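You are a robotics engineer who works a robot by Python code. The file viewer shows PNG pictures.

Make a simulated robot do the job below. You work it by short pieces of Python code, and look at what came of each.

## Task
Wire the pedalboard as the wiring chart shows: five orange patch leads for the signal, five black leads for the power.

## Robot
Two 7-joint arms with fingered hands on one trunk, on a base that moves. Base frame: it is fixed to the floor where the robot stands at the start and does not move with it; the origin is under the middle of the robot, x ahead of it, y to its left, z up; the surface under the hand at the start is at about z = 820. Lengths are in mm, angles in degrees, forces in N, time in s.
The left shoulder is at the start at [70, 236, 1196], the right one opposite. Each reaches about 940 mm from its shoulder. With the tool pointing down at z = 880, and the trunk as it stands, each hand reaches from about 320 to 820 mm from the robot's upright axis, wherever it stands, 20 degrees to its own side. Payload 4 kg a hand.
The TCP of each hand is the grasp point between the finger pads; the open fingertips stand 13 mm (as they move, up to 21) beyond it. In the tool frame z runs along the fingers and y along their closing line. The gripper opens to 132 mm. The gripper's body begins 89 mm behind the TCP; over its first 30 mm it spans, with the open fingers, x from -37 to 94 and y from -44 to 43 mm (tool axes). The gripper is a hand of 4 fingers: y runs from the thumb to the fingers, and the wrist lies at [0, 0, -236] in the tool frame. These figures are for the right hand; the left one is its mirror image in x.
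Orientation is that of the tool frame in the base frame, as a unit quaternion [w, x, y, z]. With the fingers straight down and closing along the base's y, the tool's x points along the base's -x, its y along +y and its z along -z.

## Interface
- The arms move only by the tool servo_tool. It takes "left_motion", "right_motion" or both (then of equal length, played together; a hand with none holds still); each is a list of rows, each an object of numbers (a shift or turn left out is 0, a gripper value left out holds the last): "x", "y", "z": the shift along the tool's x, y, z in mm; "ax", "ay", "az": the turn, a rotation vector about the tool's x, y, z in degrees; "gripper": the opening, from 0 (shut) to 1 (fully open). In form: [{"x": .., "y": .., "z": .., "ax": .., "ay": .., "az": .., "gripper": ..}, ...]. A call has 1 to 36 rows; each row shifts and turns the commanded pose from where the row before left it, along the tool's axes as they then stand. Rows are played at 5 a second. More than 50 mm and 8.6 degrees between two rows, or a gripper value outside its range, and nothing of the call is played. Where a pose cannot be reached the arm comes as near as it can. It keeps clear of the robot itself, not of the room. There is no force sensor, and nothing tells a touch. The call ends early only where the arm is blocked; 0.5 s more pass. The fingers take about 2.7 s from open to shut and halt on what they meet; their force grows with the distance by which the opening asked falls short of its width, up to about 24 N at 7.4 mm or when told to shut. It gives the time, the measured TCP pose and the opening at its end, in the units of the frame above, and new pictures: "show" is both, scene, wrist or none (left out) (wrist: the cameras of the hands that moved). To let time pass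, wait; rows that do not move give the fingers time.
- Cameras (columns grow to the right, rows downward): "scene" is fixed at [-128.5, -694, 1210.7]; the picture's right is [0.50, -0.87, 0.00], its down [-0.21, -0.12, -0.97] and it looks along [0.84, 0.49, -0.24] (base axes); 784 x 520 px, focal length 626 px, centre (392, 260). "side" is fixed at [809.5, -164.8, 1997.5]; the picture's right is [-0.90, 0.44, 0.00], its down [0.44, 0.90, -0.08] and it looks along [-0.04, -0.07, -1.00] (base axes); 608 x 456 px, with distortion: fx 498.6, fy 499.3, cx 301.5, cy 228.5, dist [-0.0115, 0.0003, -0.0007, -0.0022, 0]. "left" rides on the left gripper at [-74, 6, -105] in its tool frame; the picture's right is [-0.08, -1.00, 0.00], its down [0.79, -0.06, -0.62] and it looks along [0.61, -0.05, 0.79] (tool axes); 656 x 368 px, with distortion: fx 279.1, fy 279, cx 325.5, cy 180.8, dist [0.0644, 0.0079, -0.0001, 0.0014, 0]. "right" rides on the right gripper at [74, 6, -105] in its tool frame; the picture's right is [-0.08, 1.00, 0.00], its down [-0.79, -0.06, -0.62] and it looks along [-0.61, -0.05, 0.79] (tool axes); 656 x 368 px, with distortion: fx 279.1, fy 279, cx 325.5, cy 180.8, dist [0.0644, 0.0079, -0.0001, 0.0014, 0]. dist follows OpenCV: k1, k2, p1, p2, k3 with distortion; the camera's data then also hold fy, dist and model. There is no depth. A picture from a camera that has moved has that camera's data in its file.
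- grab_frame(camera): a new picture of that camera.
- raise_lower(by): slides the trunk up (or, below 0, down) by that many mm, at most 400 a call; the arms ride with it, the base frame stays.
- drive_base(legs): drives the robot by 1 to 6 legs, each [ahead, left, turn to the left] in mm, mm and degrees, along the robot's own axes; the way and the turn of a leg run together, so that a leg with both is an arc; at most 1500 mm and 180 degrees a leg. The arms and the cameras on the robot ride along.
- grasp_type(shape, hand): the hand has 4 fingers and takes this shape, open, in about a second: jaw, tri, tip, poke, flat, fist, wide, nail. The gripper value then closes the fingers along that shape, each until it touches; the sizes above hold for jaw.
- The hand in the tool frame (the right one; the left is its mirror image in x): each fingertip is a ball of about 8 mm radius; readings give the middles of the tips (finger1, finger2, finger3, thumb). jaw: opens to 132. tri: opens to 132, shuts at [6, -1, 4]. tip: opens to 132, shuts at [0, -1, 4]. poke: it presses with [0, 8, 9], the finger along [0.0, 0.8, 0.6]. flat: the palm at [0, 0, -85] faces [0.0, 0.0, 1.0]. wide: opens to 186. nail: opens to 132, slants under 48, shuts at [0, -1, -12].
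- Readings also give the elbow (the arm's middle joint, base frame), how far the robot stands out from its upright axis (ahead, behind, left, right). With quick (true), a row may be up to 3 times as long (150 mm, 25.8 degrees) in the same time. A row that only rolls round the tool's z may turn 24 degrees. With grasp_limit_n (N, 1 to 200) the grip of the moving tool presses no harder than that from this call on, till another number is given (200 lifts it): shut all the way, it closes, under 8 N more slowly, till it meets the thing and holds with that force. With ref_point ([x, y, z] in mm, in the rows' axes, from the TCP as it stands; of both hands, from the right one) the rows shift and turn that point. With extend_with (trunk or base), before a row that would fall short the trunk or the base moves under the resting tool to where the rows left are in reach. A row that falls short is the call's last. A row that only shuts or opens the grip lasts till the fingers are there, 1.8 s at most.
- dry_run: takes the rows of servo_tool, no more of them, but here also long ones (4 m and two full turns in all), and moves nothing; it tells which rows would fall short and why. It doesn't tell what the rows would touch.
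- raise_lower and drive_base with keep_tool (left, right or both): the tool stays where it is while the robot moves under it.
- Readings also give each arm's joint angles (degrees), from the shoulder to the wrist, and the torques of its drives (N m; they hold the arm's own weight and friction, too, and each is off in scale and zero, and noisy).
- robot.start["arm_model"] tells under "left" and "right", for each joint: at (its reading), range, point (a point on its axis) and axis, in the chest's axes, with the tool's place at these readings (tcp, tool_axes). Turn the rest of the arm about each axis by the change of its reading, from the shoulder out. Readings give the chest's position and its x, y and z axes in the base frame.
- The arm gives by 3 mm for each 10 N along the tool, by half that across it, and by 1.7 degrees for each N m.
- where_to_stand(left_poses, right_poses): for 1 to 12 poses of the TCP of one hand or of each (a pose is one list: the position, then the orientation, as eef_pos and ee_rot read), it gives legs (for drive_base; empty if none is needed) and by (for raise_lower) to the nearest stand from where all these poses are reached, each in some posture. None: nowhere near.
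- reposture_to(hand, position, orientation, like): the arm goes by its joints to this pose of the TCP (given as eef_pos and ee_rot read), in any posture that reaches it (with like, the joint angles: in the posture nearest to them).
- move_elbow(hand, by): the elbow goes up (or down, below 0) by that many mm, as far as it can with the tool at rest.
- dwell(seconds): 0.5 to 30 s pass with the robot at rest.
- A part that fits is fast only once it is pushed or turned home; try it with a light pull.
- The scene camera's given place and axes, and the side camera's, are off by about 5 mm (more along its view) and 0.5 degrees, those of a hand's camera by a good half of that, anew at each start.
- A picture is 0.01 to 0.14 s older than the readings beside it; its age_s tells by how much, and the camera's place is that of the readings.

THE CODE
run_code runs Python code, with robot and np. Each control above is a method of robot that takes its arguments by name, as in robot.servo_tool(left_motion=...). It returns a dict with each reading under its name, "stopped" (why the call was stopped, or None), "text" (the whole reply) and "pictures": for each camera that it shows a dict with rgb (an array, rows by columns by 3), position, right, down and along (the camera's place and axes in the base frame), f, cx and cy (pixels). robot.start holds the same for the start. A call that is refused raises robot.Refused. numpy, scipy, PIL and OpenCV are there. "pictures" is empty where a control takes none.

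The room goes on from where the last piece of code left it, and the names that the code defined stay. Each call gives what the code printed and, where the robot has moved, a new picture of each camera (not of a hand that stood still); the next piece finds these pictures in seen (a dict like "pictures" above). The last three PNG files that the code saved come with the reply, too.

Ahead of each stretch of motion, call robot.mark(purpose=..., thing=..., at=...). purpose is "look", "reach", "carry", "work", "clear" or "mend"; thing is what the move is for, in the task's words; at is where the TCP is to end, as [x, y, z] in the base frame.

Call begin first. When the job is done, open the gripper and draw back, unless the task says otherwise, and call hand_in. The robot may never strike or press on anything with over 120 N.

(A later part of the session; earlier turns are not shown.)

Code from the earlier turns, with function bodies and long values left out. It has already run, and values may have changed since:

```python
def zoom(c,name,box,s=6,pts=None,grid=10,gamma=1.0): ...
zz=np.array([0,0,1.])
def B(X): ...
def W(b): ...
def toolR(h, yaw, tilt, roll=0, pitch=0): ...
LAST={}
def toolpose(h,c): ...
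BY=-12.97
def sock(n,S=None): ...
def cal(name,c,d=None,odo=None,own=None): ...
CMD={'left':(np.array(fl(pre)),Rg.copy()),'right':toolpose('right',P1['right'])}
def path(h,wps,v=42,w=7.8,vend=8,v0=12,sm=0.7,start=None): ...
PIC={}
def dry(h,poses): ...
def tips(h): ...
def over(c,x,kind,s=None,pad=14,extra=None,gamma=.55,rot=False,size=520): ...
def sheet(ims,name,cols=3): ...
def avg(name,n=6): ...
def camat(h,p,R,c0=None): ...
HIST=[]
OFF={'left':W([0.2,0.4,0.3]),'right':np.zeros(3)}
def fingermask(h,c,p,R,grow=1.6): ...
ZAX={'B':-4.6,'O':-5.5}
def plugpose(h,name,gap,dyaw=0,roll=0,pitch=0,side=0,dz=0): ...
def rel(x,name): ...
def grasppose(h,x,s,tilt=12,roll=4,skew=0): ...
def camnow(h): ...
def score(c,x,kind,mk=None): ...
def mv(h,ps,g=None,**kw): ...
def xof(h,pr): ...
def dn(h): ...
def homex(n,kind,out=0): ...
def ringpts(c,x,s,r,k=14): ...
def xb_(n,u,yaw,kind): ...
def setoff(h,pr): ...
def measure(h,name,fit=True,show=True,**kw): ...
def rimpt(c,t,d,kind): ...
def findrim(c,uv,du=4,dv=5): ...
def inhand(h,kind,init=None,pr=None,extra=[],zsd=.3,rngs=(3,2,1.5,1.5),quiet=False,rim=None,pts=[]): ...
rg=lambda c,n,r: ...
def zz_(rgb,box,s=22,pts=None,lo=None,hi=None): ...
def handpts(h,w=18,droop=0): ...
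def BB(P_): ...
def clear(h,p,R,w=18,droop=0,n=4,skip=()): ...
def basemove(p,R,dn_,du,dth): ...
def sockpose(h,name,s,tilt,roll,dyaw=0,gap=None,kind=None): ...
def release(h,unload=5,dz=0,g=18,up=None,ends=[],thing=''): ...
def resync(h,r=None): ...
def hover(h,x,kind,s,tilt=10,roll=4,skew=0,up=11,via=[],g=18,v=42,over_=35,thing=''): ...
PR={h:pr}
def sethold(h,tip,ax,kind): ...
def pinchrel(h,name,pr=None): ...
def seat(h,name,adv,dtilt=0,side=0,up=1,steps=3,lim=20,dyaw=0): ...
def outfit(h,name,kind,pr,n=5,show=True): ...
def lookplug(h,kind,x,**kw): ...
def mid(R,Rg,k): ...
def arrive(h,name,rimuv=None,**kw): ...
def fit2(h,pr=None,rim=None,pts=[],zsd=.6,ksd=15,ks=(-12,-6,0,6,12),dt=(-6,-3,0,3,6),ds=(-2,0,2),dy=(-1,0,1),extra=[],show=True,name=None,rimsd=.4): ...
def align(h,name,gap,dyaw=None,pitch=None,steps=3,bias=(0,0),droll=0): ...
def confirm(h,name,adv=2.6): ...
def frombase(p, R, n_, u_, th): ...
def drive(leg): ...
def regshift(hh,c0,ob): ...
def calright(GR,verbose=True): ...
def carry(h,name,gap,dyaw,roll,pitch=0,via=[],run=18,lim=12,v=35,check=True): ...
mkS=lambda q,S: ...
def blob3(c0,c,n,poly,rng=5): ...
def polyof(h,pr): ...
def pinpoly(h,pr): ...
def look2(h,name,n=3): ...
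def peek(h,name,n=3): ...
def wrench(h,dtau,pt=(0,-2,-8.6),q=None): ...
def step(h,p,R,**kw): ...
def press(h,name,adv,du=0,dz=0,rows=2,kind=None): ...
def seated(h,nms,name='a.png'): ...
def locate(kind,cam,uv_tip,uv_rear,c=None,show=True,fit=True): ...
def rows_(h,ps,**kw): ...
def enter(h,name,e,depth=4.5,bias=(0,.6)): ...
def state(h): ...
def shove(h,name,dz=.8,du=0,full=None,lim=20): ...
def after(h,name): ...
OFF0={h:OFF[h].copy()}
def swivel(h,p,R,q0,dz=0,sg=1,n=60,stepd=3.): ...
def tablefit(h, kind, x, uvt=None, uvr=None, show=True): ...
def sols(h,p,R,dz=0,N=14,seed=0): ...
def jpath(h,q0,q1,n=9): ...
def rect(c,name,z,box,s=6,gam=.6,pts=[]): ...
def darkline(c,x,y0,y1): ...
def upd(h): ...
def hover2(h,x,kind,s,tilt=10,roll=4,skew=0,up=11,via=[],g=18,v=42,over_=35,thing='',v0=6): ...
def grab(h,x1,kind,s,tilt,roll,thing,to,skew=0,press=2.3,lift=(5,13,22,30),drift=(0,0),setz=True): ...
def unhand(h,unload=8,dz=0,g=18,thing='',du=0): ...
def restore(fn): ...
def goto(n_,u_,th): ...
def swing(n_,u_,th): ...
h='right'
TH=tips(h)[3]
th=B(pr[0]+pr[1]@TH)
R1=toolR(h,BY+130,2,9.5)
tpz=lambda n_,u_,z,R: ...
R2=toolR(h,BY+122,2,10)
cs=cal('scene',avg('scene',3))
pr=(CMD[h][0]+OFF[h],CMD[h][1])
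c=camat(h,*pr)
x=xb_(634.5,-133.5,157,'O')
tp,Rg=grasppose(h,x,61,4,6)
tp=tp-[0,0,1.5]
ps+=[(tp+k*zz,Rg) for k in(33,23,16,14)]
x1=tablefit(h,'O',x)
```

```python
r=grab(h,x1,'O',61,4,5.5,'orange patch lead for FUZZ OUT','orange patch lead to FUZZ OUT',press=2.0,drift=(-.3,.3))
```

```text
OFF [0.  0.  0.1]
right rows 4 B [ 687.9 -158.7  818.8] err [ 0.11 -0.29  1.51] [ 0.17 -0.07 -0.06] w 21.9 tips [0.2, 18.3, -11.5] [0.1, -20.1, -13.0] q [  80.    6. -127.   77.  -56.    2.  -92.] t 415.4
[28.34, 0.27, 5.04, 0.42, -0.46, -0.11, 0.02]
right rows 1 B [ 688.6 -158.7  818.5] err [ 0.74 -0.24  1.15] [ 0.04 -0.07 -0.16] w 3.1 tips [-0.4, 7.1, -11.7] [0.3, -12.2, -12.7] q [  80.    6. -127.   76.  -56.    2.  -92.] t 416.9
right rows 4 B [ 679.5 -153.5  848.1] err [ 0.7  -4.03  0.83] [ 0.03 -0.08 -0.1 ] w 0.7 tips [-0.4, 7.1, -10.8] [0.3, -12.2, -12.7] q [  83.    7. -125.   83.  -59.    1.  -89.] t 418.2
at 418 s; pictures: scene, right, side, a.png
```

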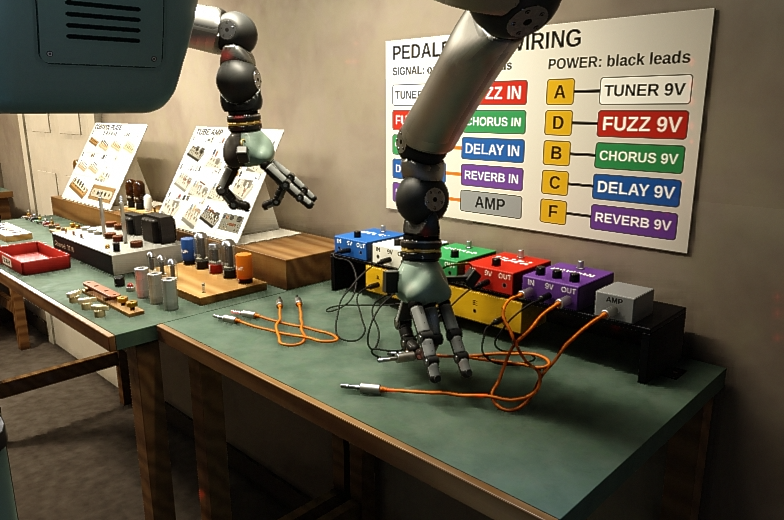

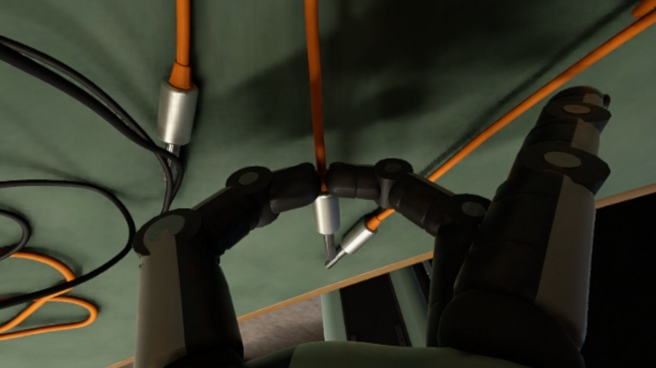

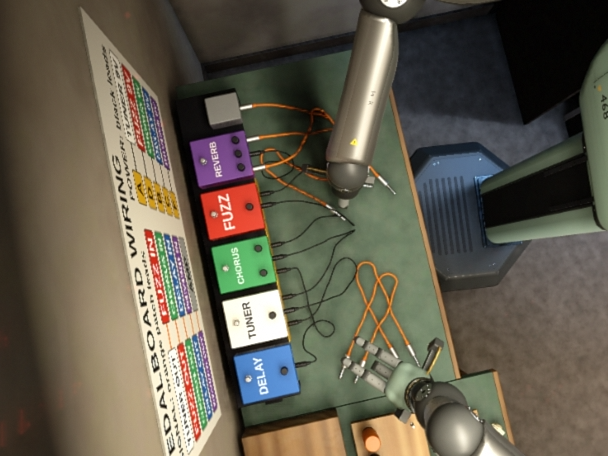

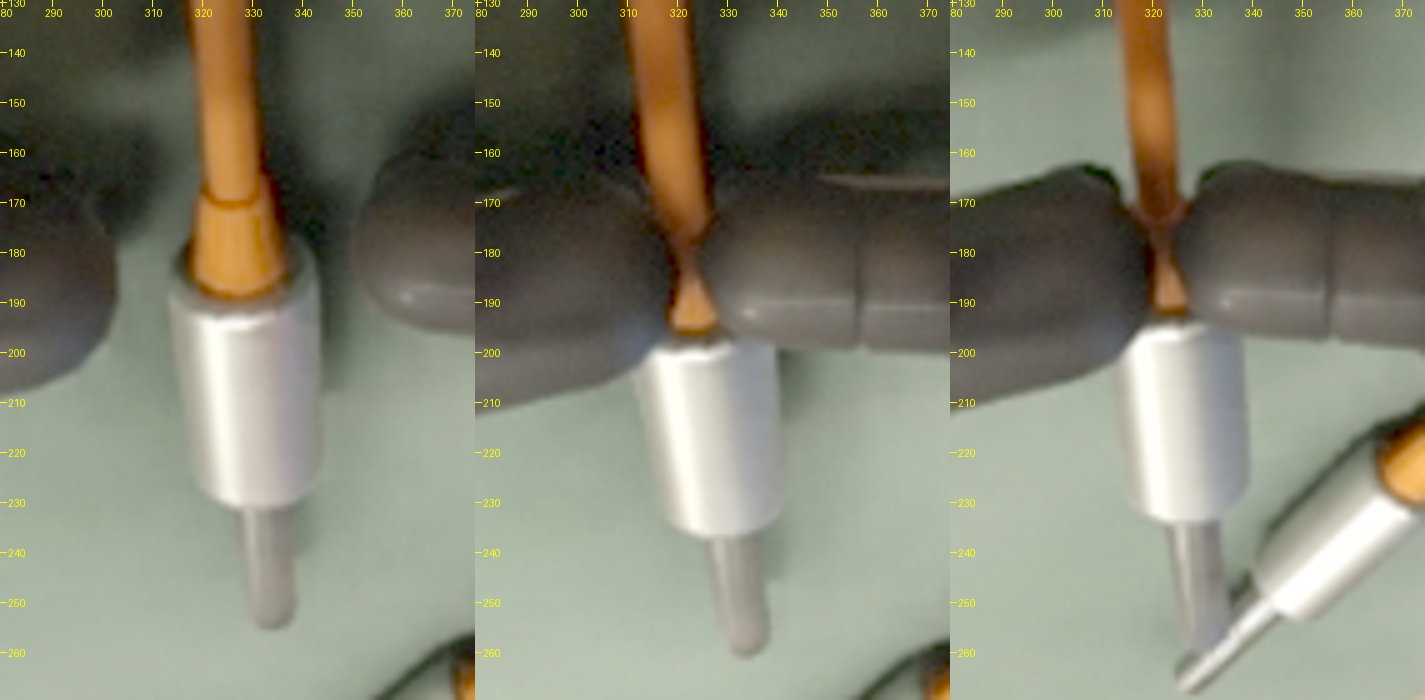

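```python
sethold(h,[-64.5,-1.8,-4],[-2.6,-7.2],'O');ZAX['O']=-7.4
wp=[(W([630,-70,875]),toolR(h,BY+130,8,6)),(W([590,75,935]),toolR(h,BY+108,14,8))]
ps=path(h,wp,v=24,vend=8,v0=6);r=dry(h,ps)
if 'every row' in r['text']:
    robot.mark(purpose='carry',thing='orange patch lead to FUZZ OUT',at=wp[-1][0].tolist());r=mv(h,ps)
    cs=cal('scene',avg('scene',3));zoom(cs,None,[300,270,580,420],6,gamma=.8).save('b.png')
```

```text
dry 13 every row is in reach
right fingertips at the last pose, as now bent (base frame): [[500.0, -93.0, 949.0], [586.0, -65.0, 947.0], [501.0, -48.0, 956.0], [606.0, -63.0, 946.0]]
right rows 13 B [589.5  73.3 937.3] err [-0.45 -1.74  2.34] [-0.1  -0.09  0.24] w 0.2 tips [0.1, 6.0, -11.3] [0.3, -11.2, -13.1] q [  76.   -5. -101.   86.  -69.   -1.  -25.] t 421.9
at 422 s; pictures: scene, right, side, b.png
```

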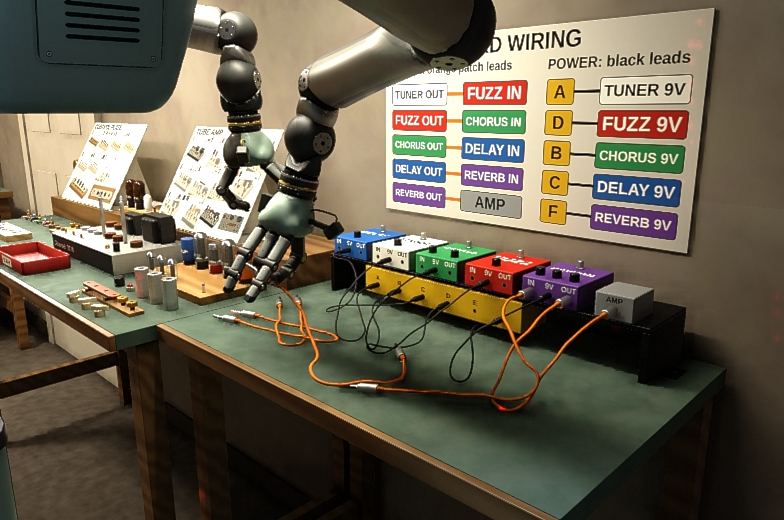

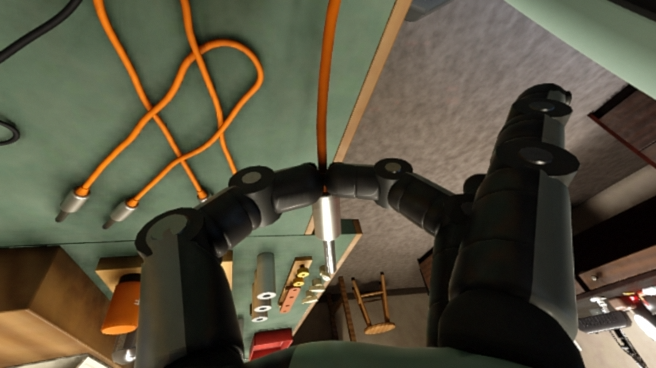

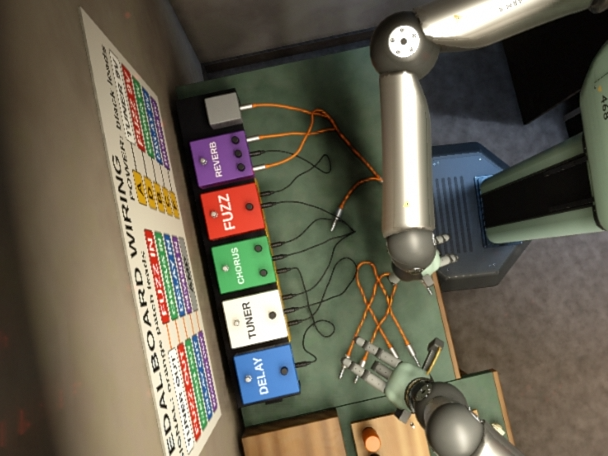

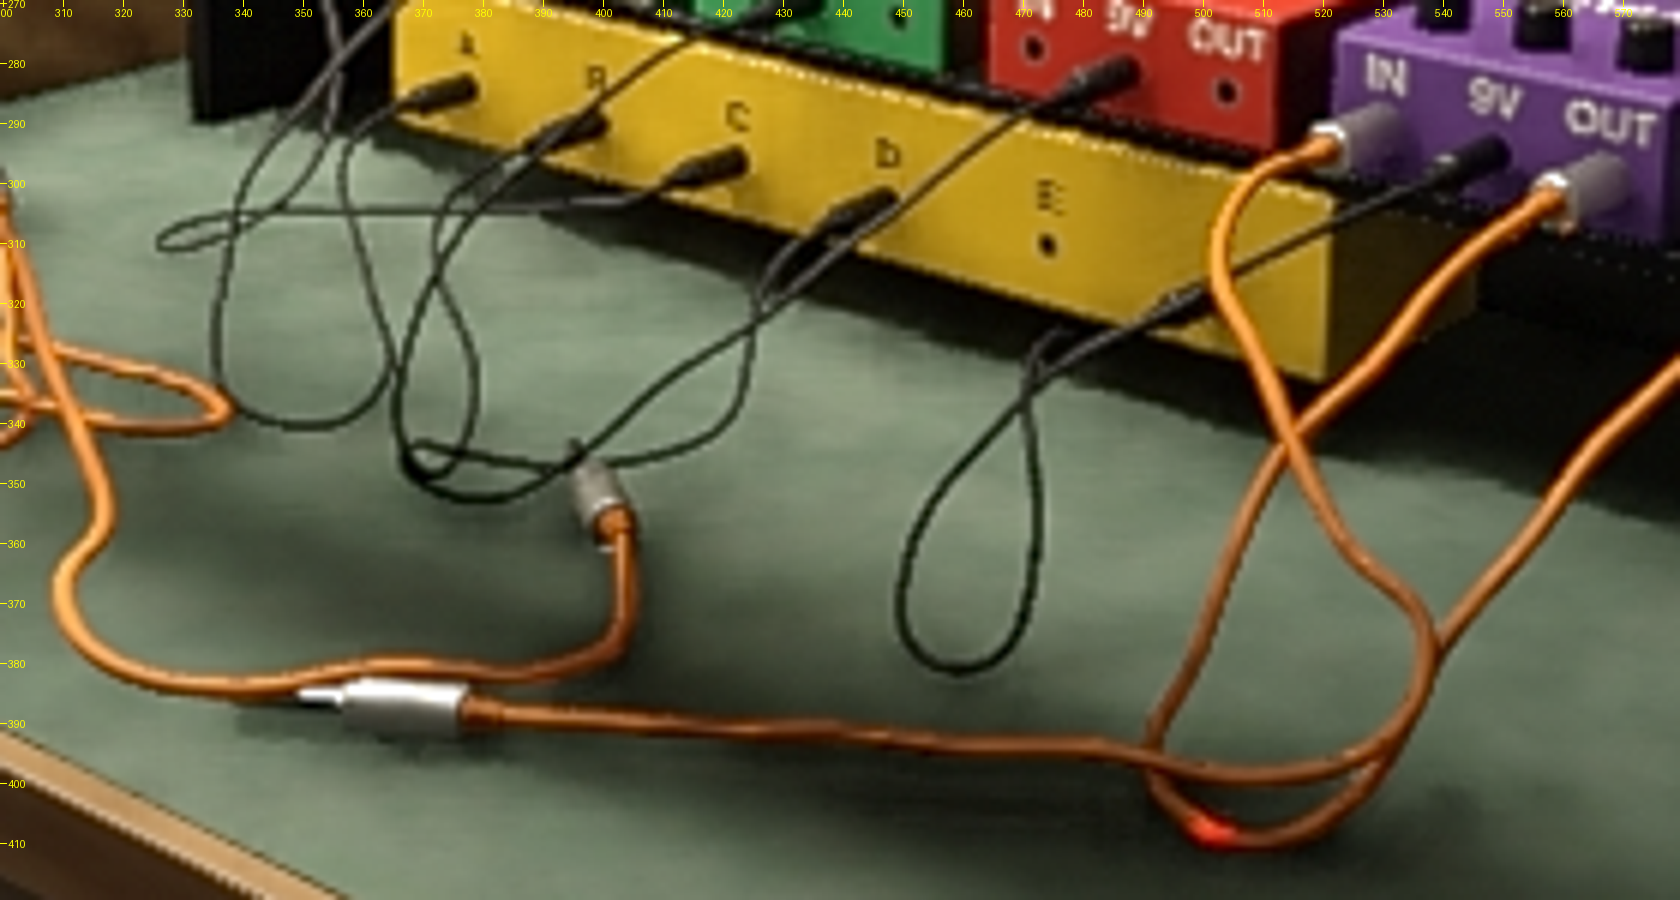

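```python
for P,yw,tl,rl in[((570,75,1195),90,30,10),((585,70,1200),85,25,10)]:
    wp=[(W(P),toolR(h,BY+yw,tl,rl))]
    ps=path(h,wp,v=32,vend=8,v0=10);r=dry(h,ps)
    if 'every row' in r['text']:
        robot.mark(purpose='carry',thing='orange patch lead to FUZZ OUT',at=wp[-1][0].tolist());r=mv(h,ps)
        cs=cal('scene',avg('scene',2));zoom(cs,None,[280,270,520,420],6,gamma=.8).save('b.png');break
```

```text
dry 11 every row is in reach
right fingertips at the last pose, as now bent (base frame): [[482.0, -57.0, 1199.0], [566.0, -62.0, 1206.0], [503.0, -19.0, 1217.0], [583.0, -67.0, 1205.0]]
right rows 11 B [ 569.    72.2 1196.2] err [-0.96 -2.81  1.17] [-0.04 -0.14 -0.18] w 0.2 tips [0.1, 6.0, -11.3] [0.3, -11.2, -13.1] q [ 92.  13. -78. 117. -68.  11.  15.] t 424.6
at 425 s; pictures: scene, right, side, b.png
```

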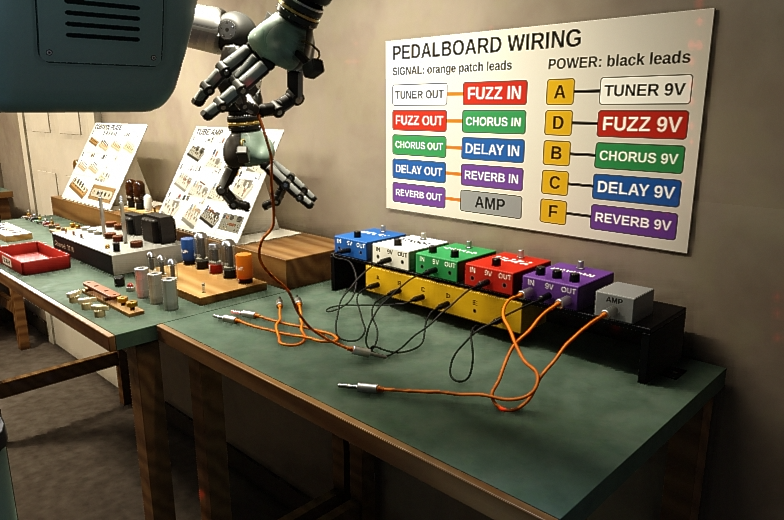

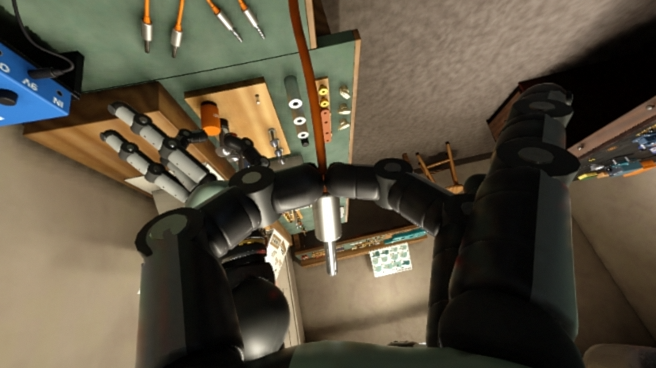

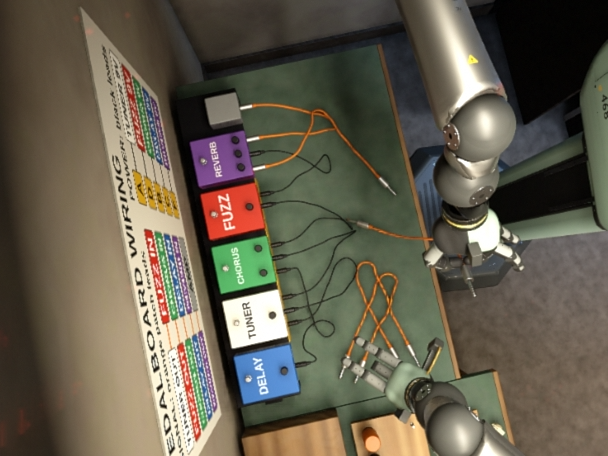

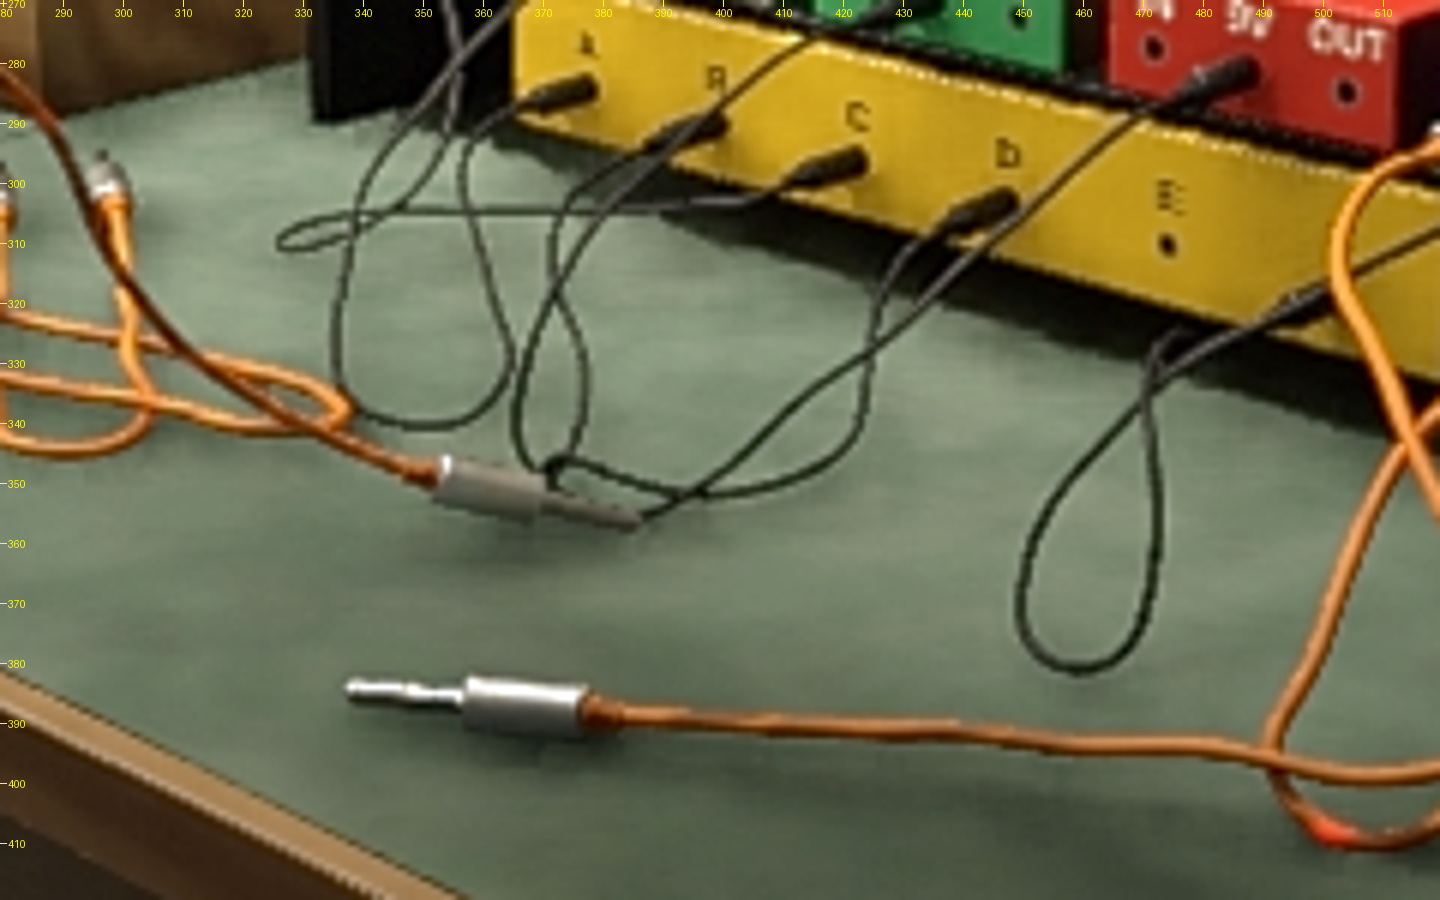

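```python
name='FUZZ_OUT';PIC[h]=avg(h,3);PR[h]=(CMD[h][0]+OFF[h],CMD[h][1]);sethold(h,[-65,-1.8,-16],[-2.6,-7.4],'O')
zoom(camnow(h),None,[285,160,370,290],6,gamma=.5).save('b.png')
x=fit2(h,rim=None,ks=(-1,0,1),dt=(-3,-1.5,0,1.5,3),ds=(-1,0,1),dy=(0,),zsd=.4,ksd=5)
for dy_,rl,pt_ in[(1,4,0),(1,4,3),(2,4,3),(2,3,3),(2,4,6)]:
    tp,Rg=plugpose(h,name,-29,dy_,rl,pt_);print(dy_,rl,pt_,clear(h,tp+OFF[h],Rg,2,1,n=5))
```

```text
fit tip [ 580.1  123.1 1239.2] yaw 82.7 pitch 36.1 [] sd [0.2 0.7 0.2 0.3 0.5] [(157, 0.22)]
 in hand: tip [-64.2  -2.3 -15.1] s 64.7 axis [-2.3 -7.5] tilt -6.7 skew 0.1 priors [-0.3 -0.   0. ]
1 4 0 [(('FUZZ_9V', 'finger'), 0.8), (('REVERB_IN', 'thumb'), 1.1), (('pedals', 'idleF'), 1.4), (('knobs', 'idleF'), 7.1), (('deck', 'idleF'), 12.0)]
1 4 3 [(('FUZZ_9V', 'finger'), -2.0), (('REVERB_IN', 'thumb'), -0.5), (('pedals', 'idleF'), 2.2), (('knobs', 'idleF'), 9.0), (('deck', 'idleF'), 10.4)]
2 4 3 [(('REVERB_IN', 'thumb'), -1.4), (('FUZZ_9V', 'finger'), -1.3), (('pedals', 'idleF'), 3.4), (('knobs', 'idleF'), 10.2), (('deck', 'idleF'), 11.6)]
2 3 3 [(('FUZZ_9V', 'finger'), -1.8), (('REVERB_IN', 'thumb'), -0.9), (('pedals', 'idleF'), 3.2), (('knobs', 'idleF'), 10.0), (('deck', 'idleF'), 10.6)]
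2 4 6 [(('FUZZ_9V', 'finger'), -3.4), (('REVERB_IN', 'thumb'), -3.1), (('pedals', 'idleF'), 4.6), (('deck', 'idleF'), 10.1), (('knobs', 'idleF'), 12.1)]
at 425 s; pictures: b.png, a.png
```

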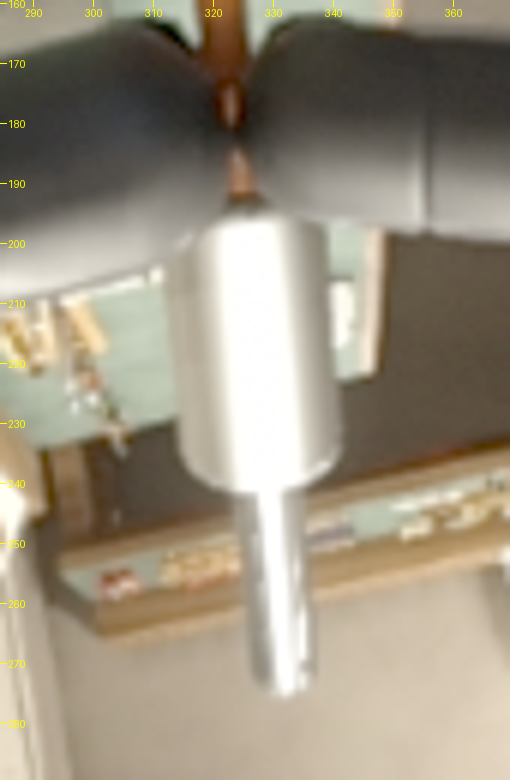

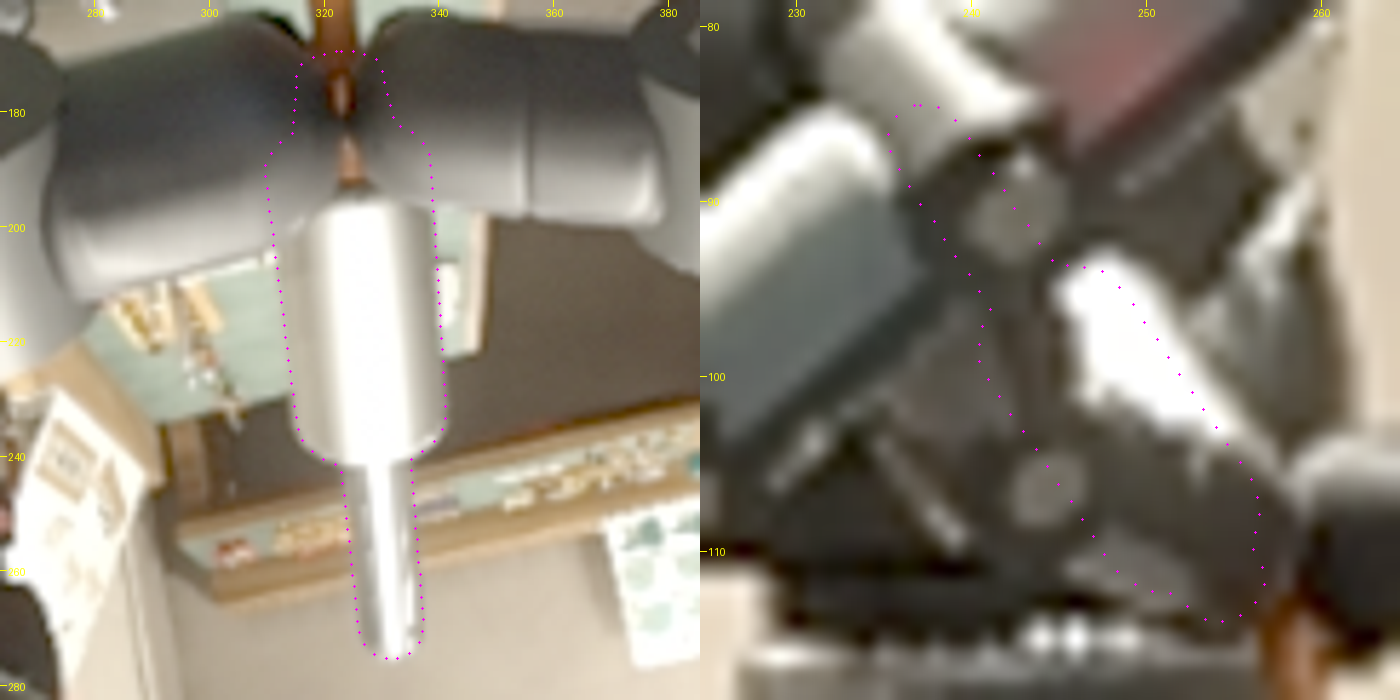

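```python
OFF[h]=W([-.5,0,1.])
robot.mark(purpose='carry',thing='orange patch lead to FUZZ OUT',at=plugpose(h,name,14,1,4,1)[0].tolist())
r=carry(h,name,14,1,4,1,via=[(565,10,1085,.2),(600,-120,1015,.55),(720,-170,965,.95)],v=34)
if r: pr,x=arrive(h,name)
```

```text
clearance at home [(('FUZZ_9V', 'finger'), 0.1), (('REVERB_IN', 'thumb'), 1.4), (('pedals', 'idleF'), 1.6), (('knobs', 'idleF'), 7.7)]
right rows 19 B [ 802.8 -164.5  915.9] err [-0.94 -3.8   3.52] [ 0.39 -0.14 -0.12] w 0.2 tips [0.1, 6.0, -11.3] [0.3, -11.2, -13.1] q [  82.    7. -111.   57.  -68.   12.   45.] t 429.5
 reg d [1.45 0.1  1.9 ] [-0.   -0.03  0.  ] res [('FUZZ_OUT', 0.0)]
 rim [324.8 196.7] [326. 199.] 93
 gap,side,up [12.55  0.13  1.94] yaw 1.0 pitch 1.0
at 430 s; pictures: scene, right, side, a.png
```

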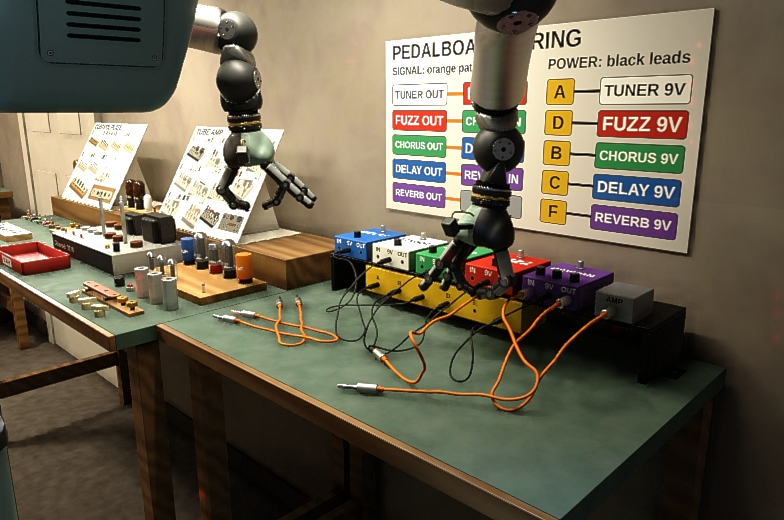

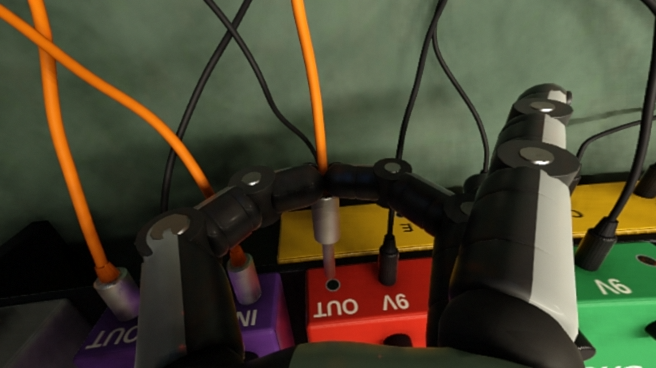

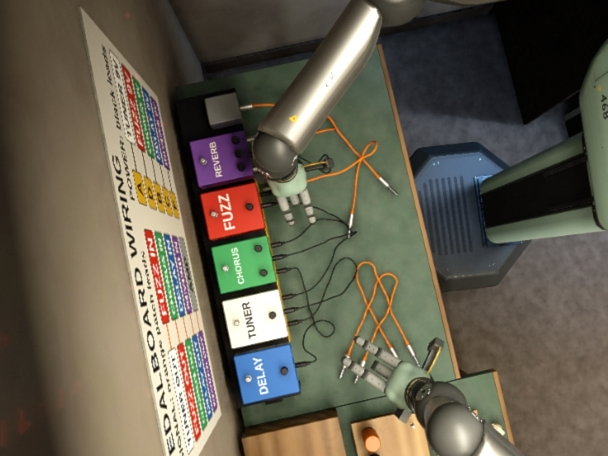

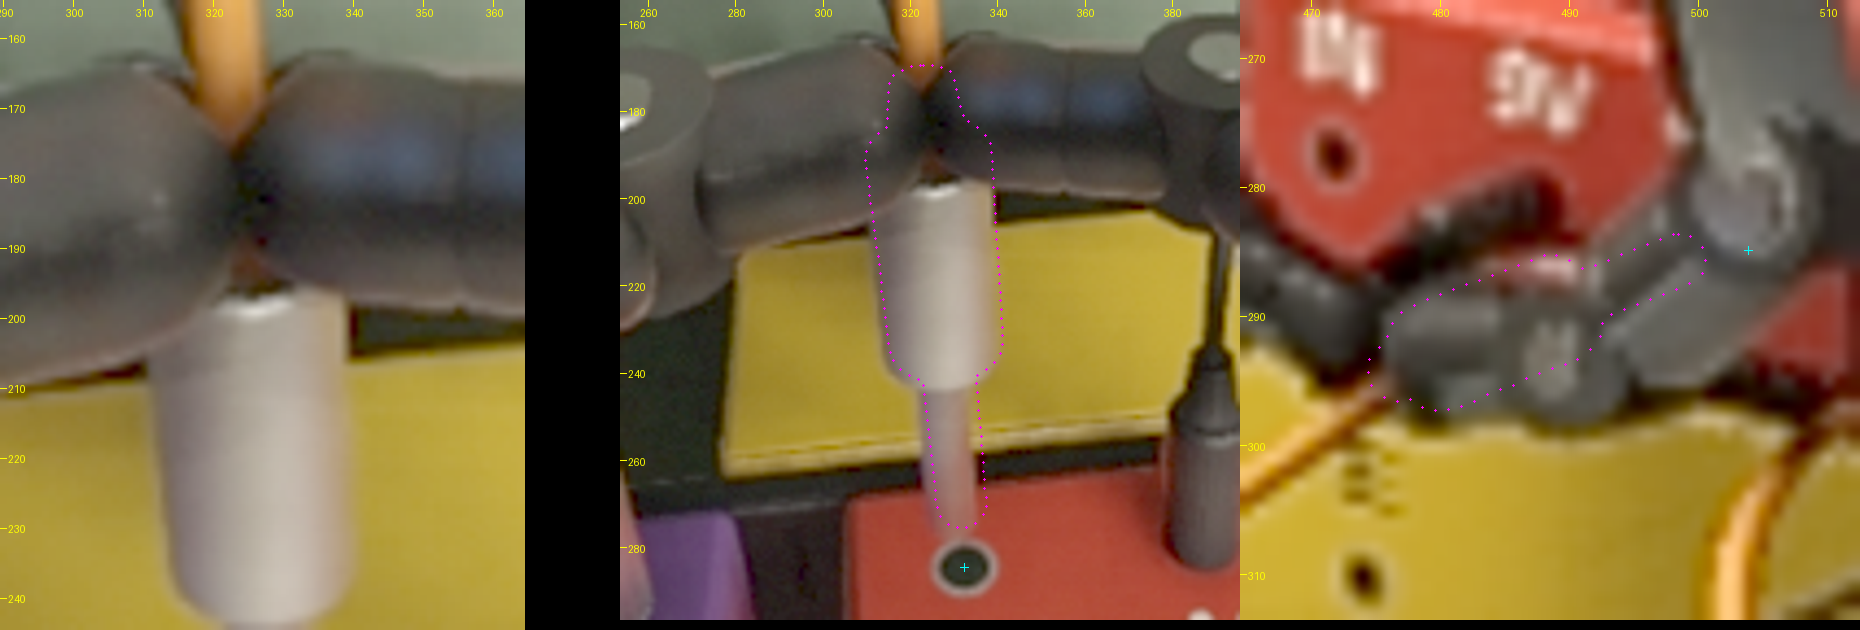

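```python
def depthfit(h,name,nms,show='b.png',apply=True):
    p,R=PR[h];c=camat(h,p,R);v=sock(name)-c['position'];v/=np.linalg.norm(v);ks=np.arange(-4,4.1,.5);S=[]
    kd=lambda n:'B' if len(n)==1 or n.endswith('9V') else 'O'
    for k in ks:
        c=camat(h,p+k*v,R);mk=fingermask(h,c,p+k*v,R);S.append([score(c,homex(n,kd(n)),kd(n)+'b',mk) for n in nms])
    S=np.array(S);print(' best k each',dict(zip(nms,ks[S.argmax(0)])),'sum',ks[S.sum(1).argmax()]);k=ks[S.sum(1).argmax()]
    c=camat(h,p+k*v,R);sheet([over(c,homex(n,kd(n)),kd(n)+'b',size=420,pad=8,gamma=.5) for n in nms],show,4)
    if apply: PR[h]=(p+k*v,R);setoff(h,PR[h])
    return k
k=depthfit(h,name,['REVERB_OUT','REVERB_IN','FUZZ_9V','CHORUS_9V'],apply=False)
x=fit2(h,rim=(326,199),ks=(-1,0),dt=(-2,-1,0),ds=(0,1),dy=(0,),zsd=.4,name=name,ksd=5,rimsd=.7)
```

```text
best k each {'REVERB_OUT': np.float64(-2.5), 'REVERB_IN': np.float64(-2.0), 'FUZZ_9V': np.float64(-2.0), 'CHORUS_9V': np.float64(-4.0)} sum -2.5
fit tip [ 871.3 -164.6  924.5] yaw -0.9 pitch 1.8 [] sd [0.4 0.1 0.6 0.2 0.6] [(157, 0.15)]
 in hand: tip [-65.3  -3.6 -16. ] s 65.9 axis [-2.5 -7.4] tilt -7.5 skew -1.0 priors [-0.1 -0.1 -0.2 -0.3]
 gap,side,up [11.38 -1.31  2.71] yaw -0.1 pitch 1.8
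at 430 s; pictures: b.png, a.png
```

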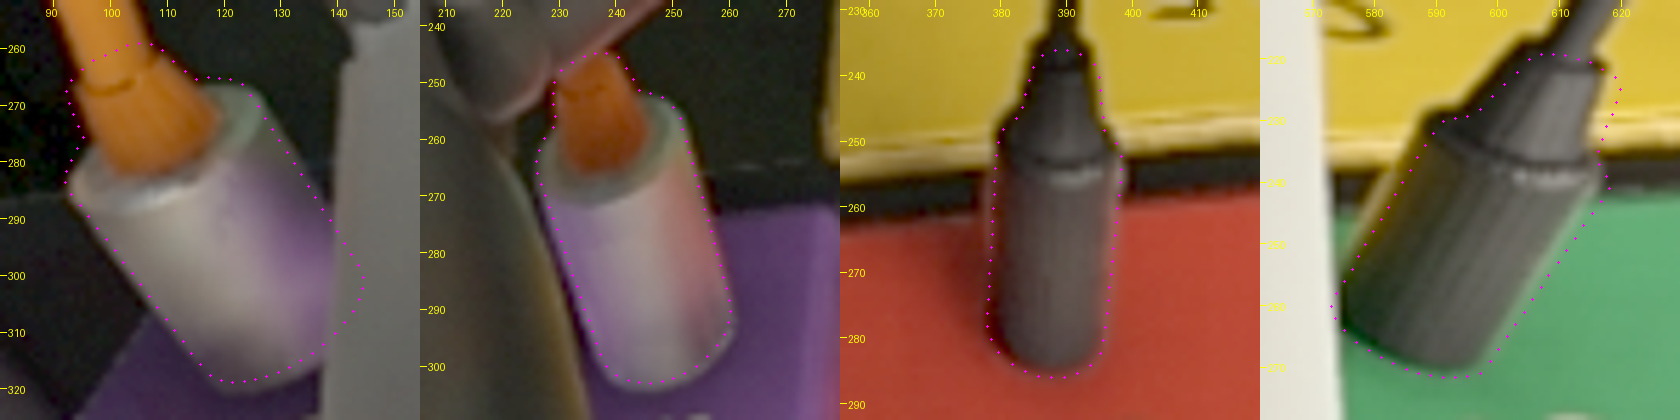

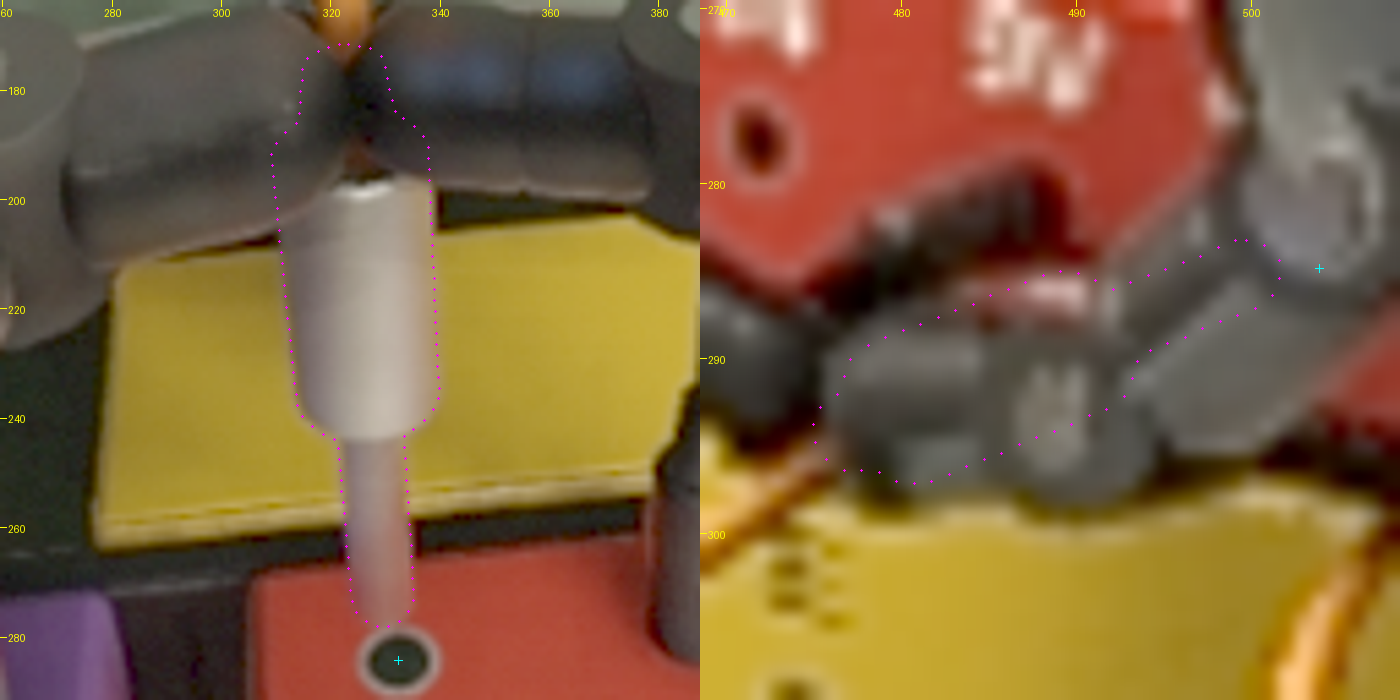

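```python
def shiftray(h,name,k):
    p,R=PR[h];c=camat(h,p,R);v=sock(name)-c['position'];v/=np.linalg.norm(v);PR[h]=(p+k*v,R);setoff(h,PR[h]);print(' gap,side,up',rel(xof(h,PR[h]),name).round(2))
shiftray(h,name,-1.8)
ps,cl=align(h,name,3.5,.3,1,4,bias=(0,.3))
robot.mark(purpose='carry',thing='orange patch lead to FUZZ OUT',at=ps[-1][0].tolist())
r=mv(h,ps);pr,x,e=peek(h,name);k=depthfit(h,name,['REVERB_OUT','REVERB_IN','FUZZ_9V','CHORUS_9V'],apply=False)
```

```text
gap,side,up [12.81 -1.35  3.81]
 clearance at home [(('FUZZ_9V', 'finger'), 0.6), (('REVERB_IN', 'thumb'), 2.5), (('pedals', 'idleF'), 2.6), (('knobs', 'idleF'), 8.5)]
right rows 4 B [ 811.5 -162.9  910.6] err [-1.39 -2.96  0.8 ] [ 0.2  -0.01 -0.1 ] w 0.2 tips [0.1, 6.0, -11.3] [0.3, -11.2, -13.1] q [  82.    4. -113.   51.  -68.   15.   42.] t 432.0
 no sockets seen
 target (array([-0.3,  2. ]), 0.07147749061715254, 34, 0.91)
 reg d [-0.64  0.26 -0.79] [0.   0.02 0.01] res [('FUZZ_OUT', 0.0), ('FUZZ_OUT', 0.0), ('FUZZ_OUT', 0.0)]
 gap,side,up [ 4.13  0.26 -0.55] yaw 0.3 pitch 0.9 pinch [70.  -0.1 -1.6] [34.91, -0.24, 5.53, -0.77, 0.02, 0.06, 0.03]
 best k each {'REVERB_OUT': np.float64(-1.5), 'REVERB_IN': np.float64(-1.0), 'FUZZ_9V': np.float64(-0.5), 'CHORUS_9V': np.float64(-1.0)} sum -1.0
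at 432 s; pictures: scene, right, side, a.png, b.png
```

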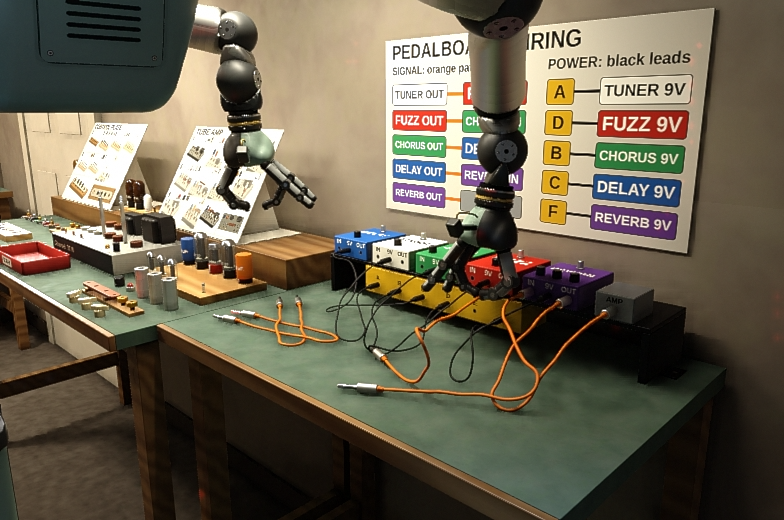

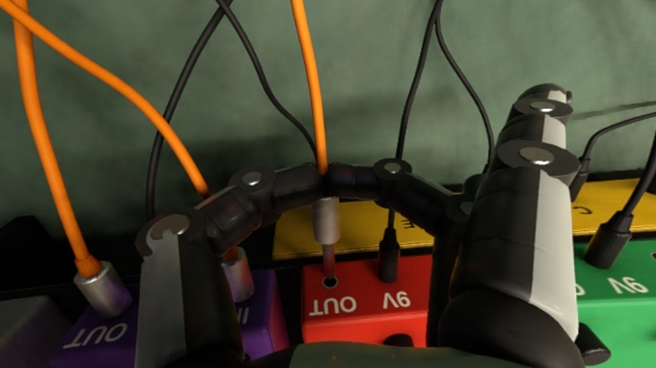

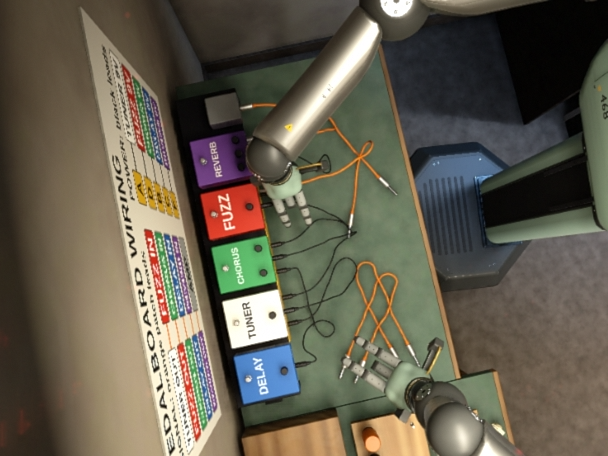

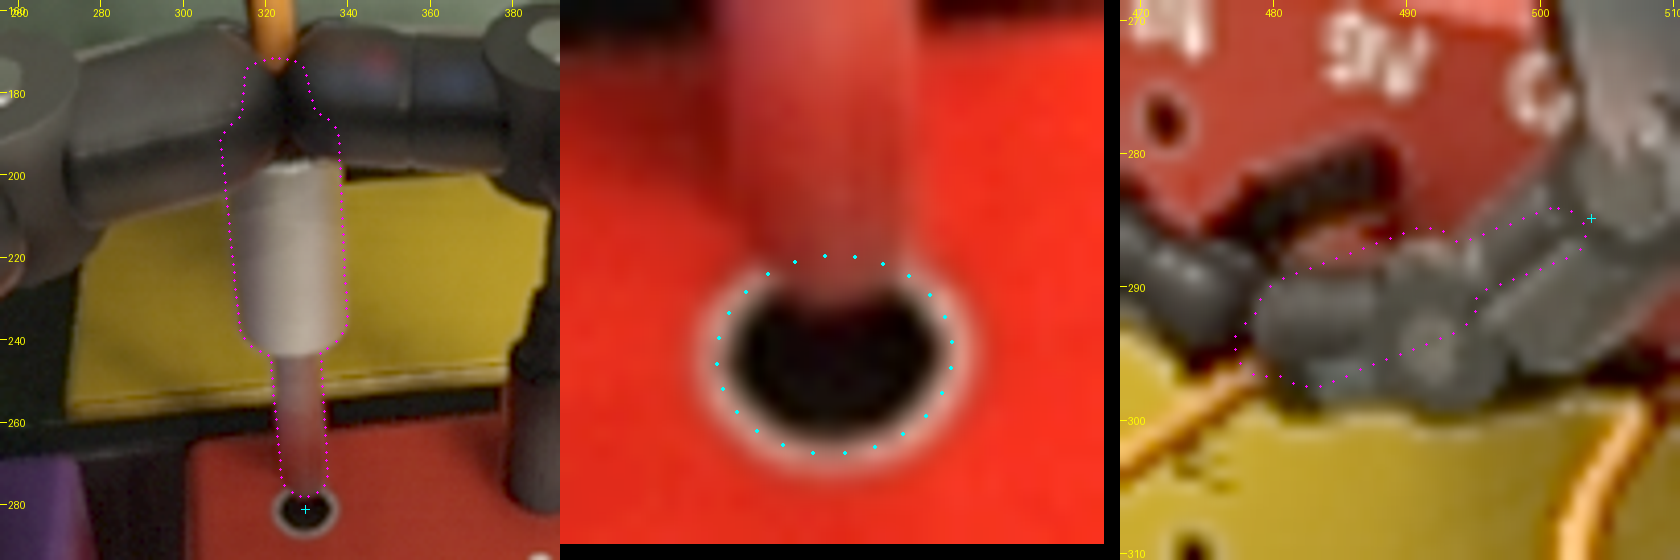

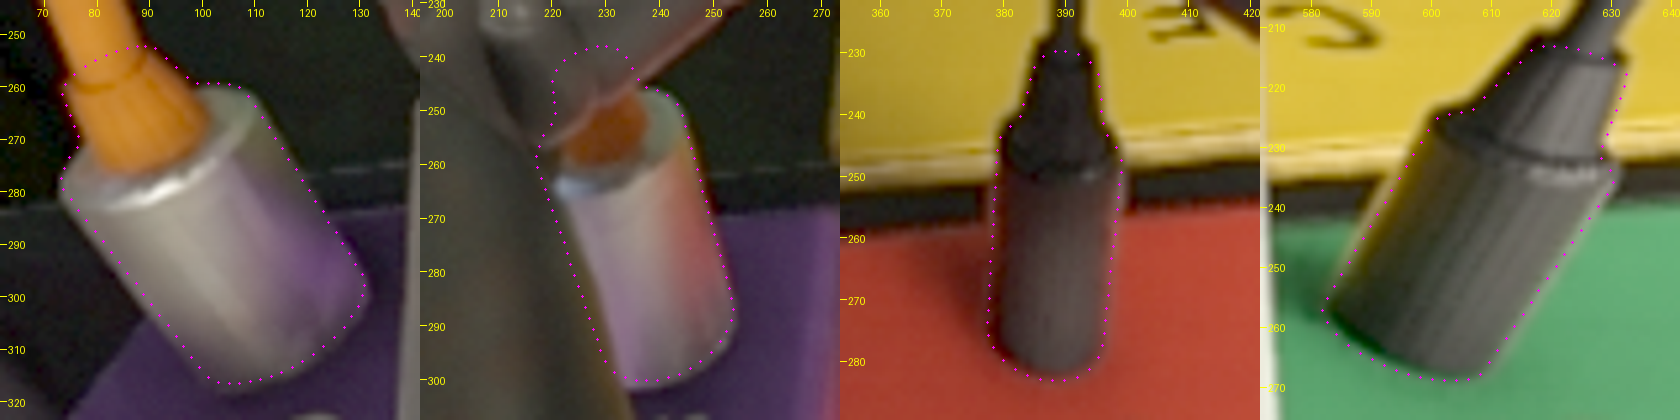

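```python
shiftray(h,name,-.6);e=rel(xof(h,PR[h]),name)
OFF0[h]=OFF[h].copy();d=enter(h,name,e,depth=6,bias=(0,.5))
PIC[h]=avg(h,3);c=camnow(h);zoom(c,None,[285,210,375,300],7,gamma=.5).save('b.png');upd(h);e2=pinchrel(h,name);print(e2)
```

```text
gap,side,up [ 4.6   0.25 -0.17]
  depth 7.4 lag -1.4 lat [-0.4  3. ] F [ 0.8 -0.2 -0.5] 433.0
[58.43930726 -0.36106491  1.73921106]
at 435 s; pictures: scene, right, side, b.png
```

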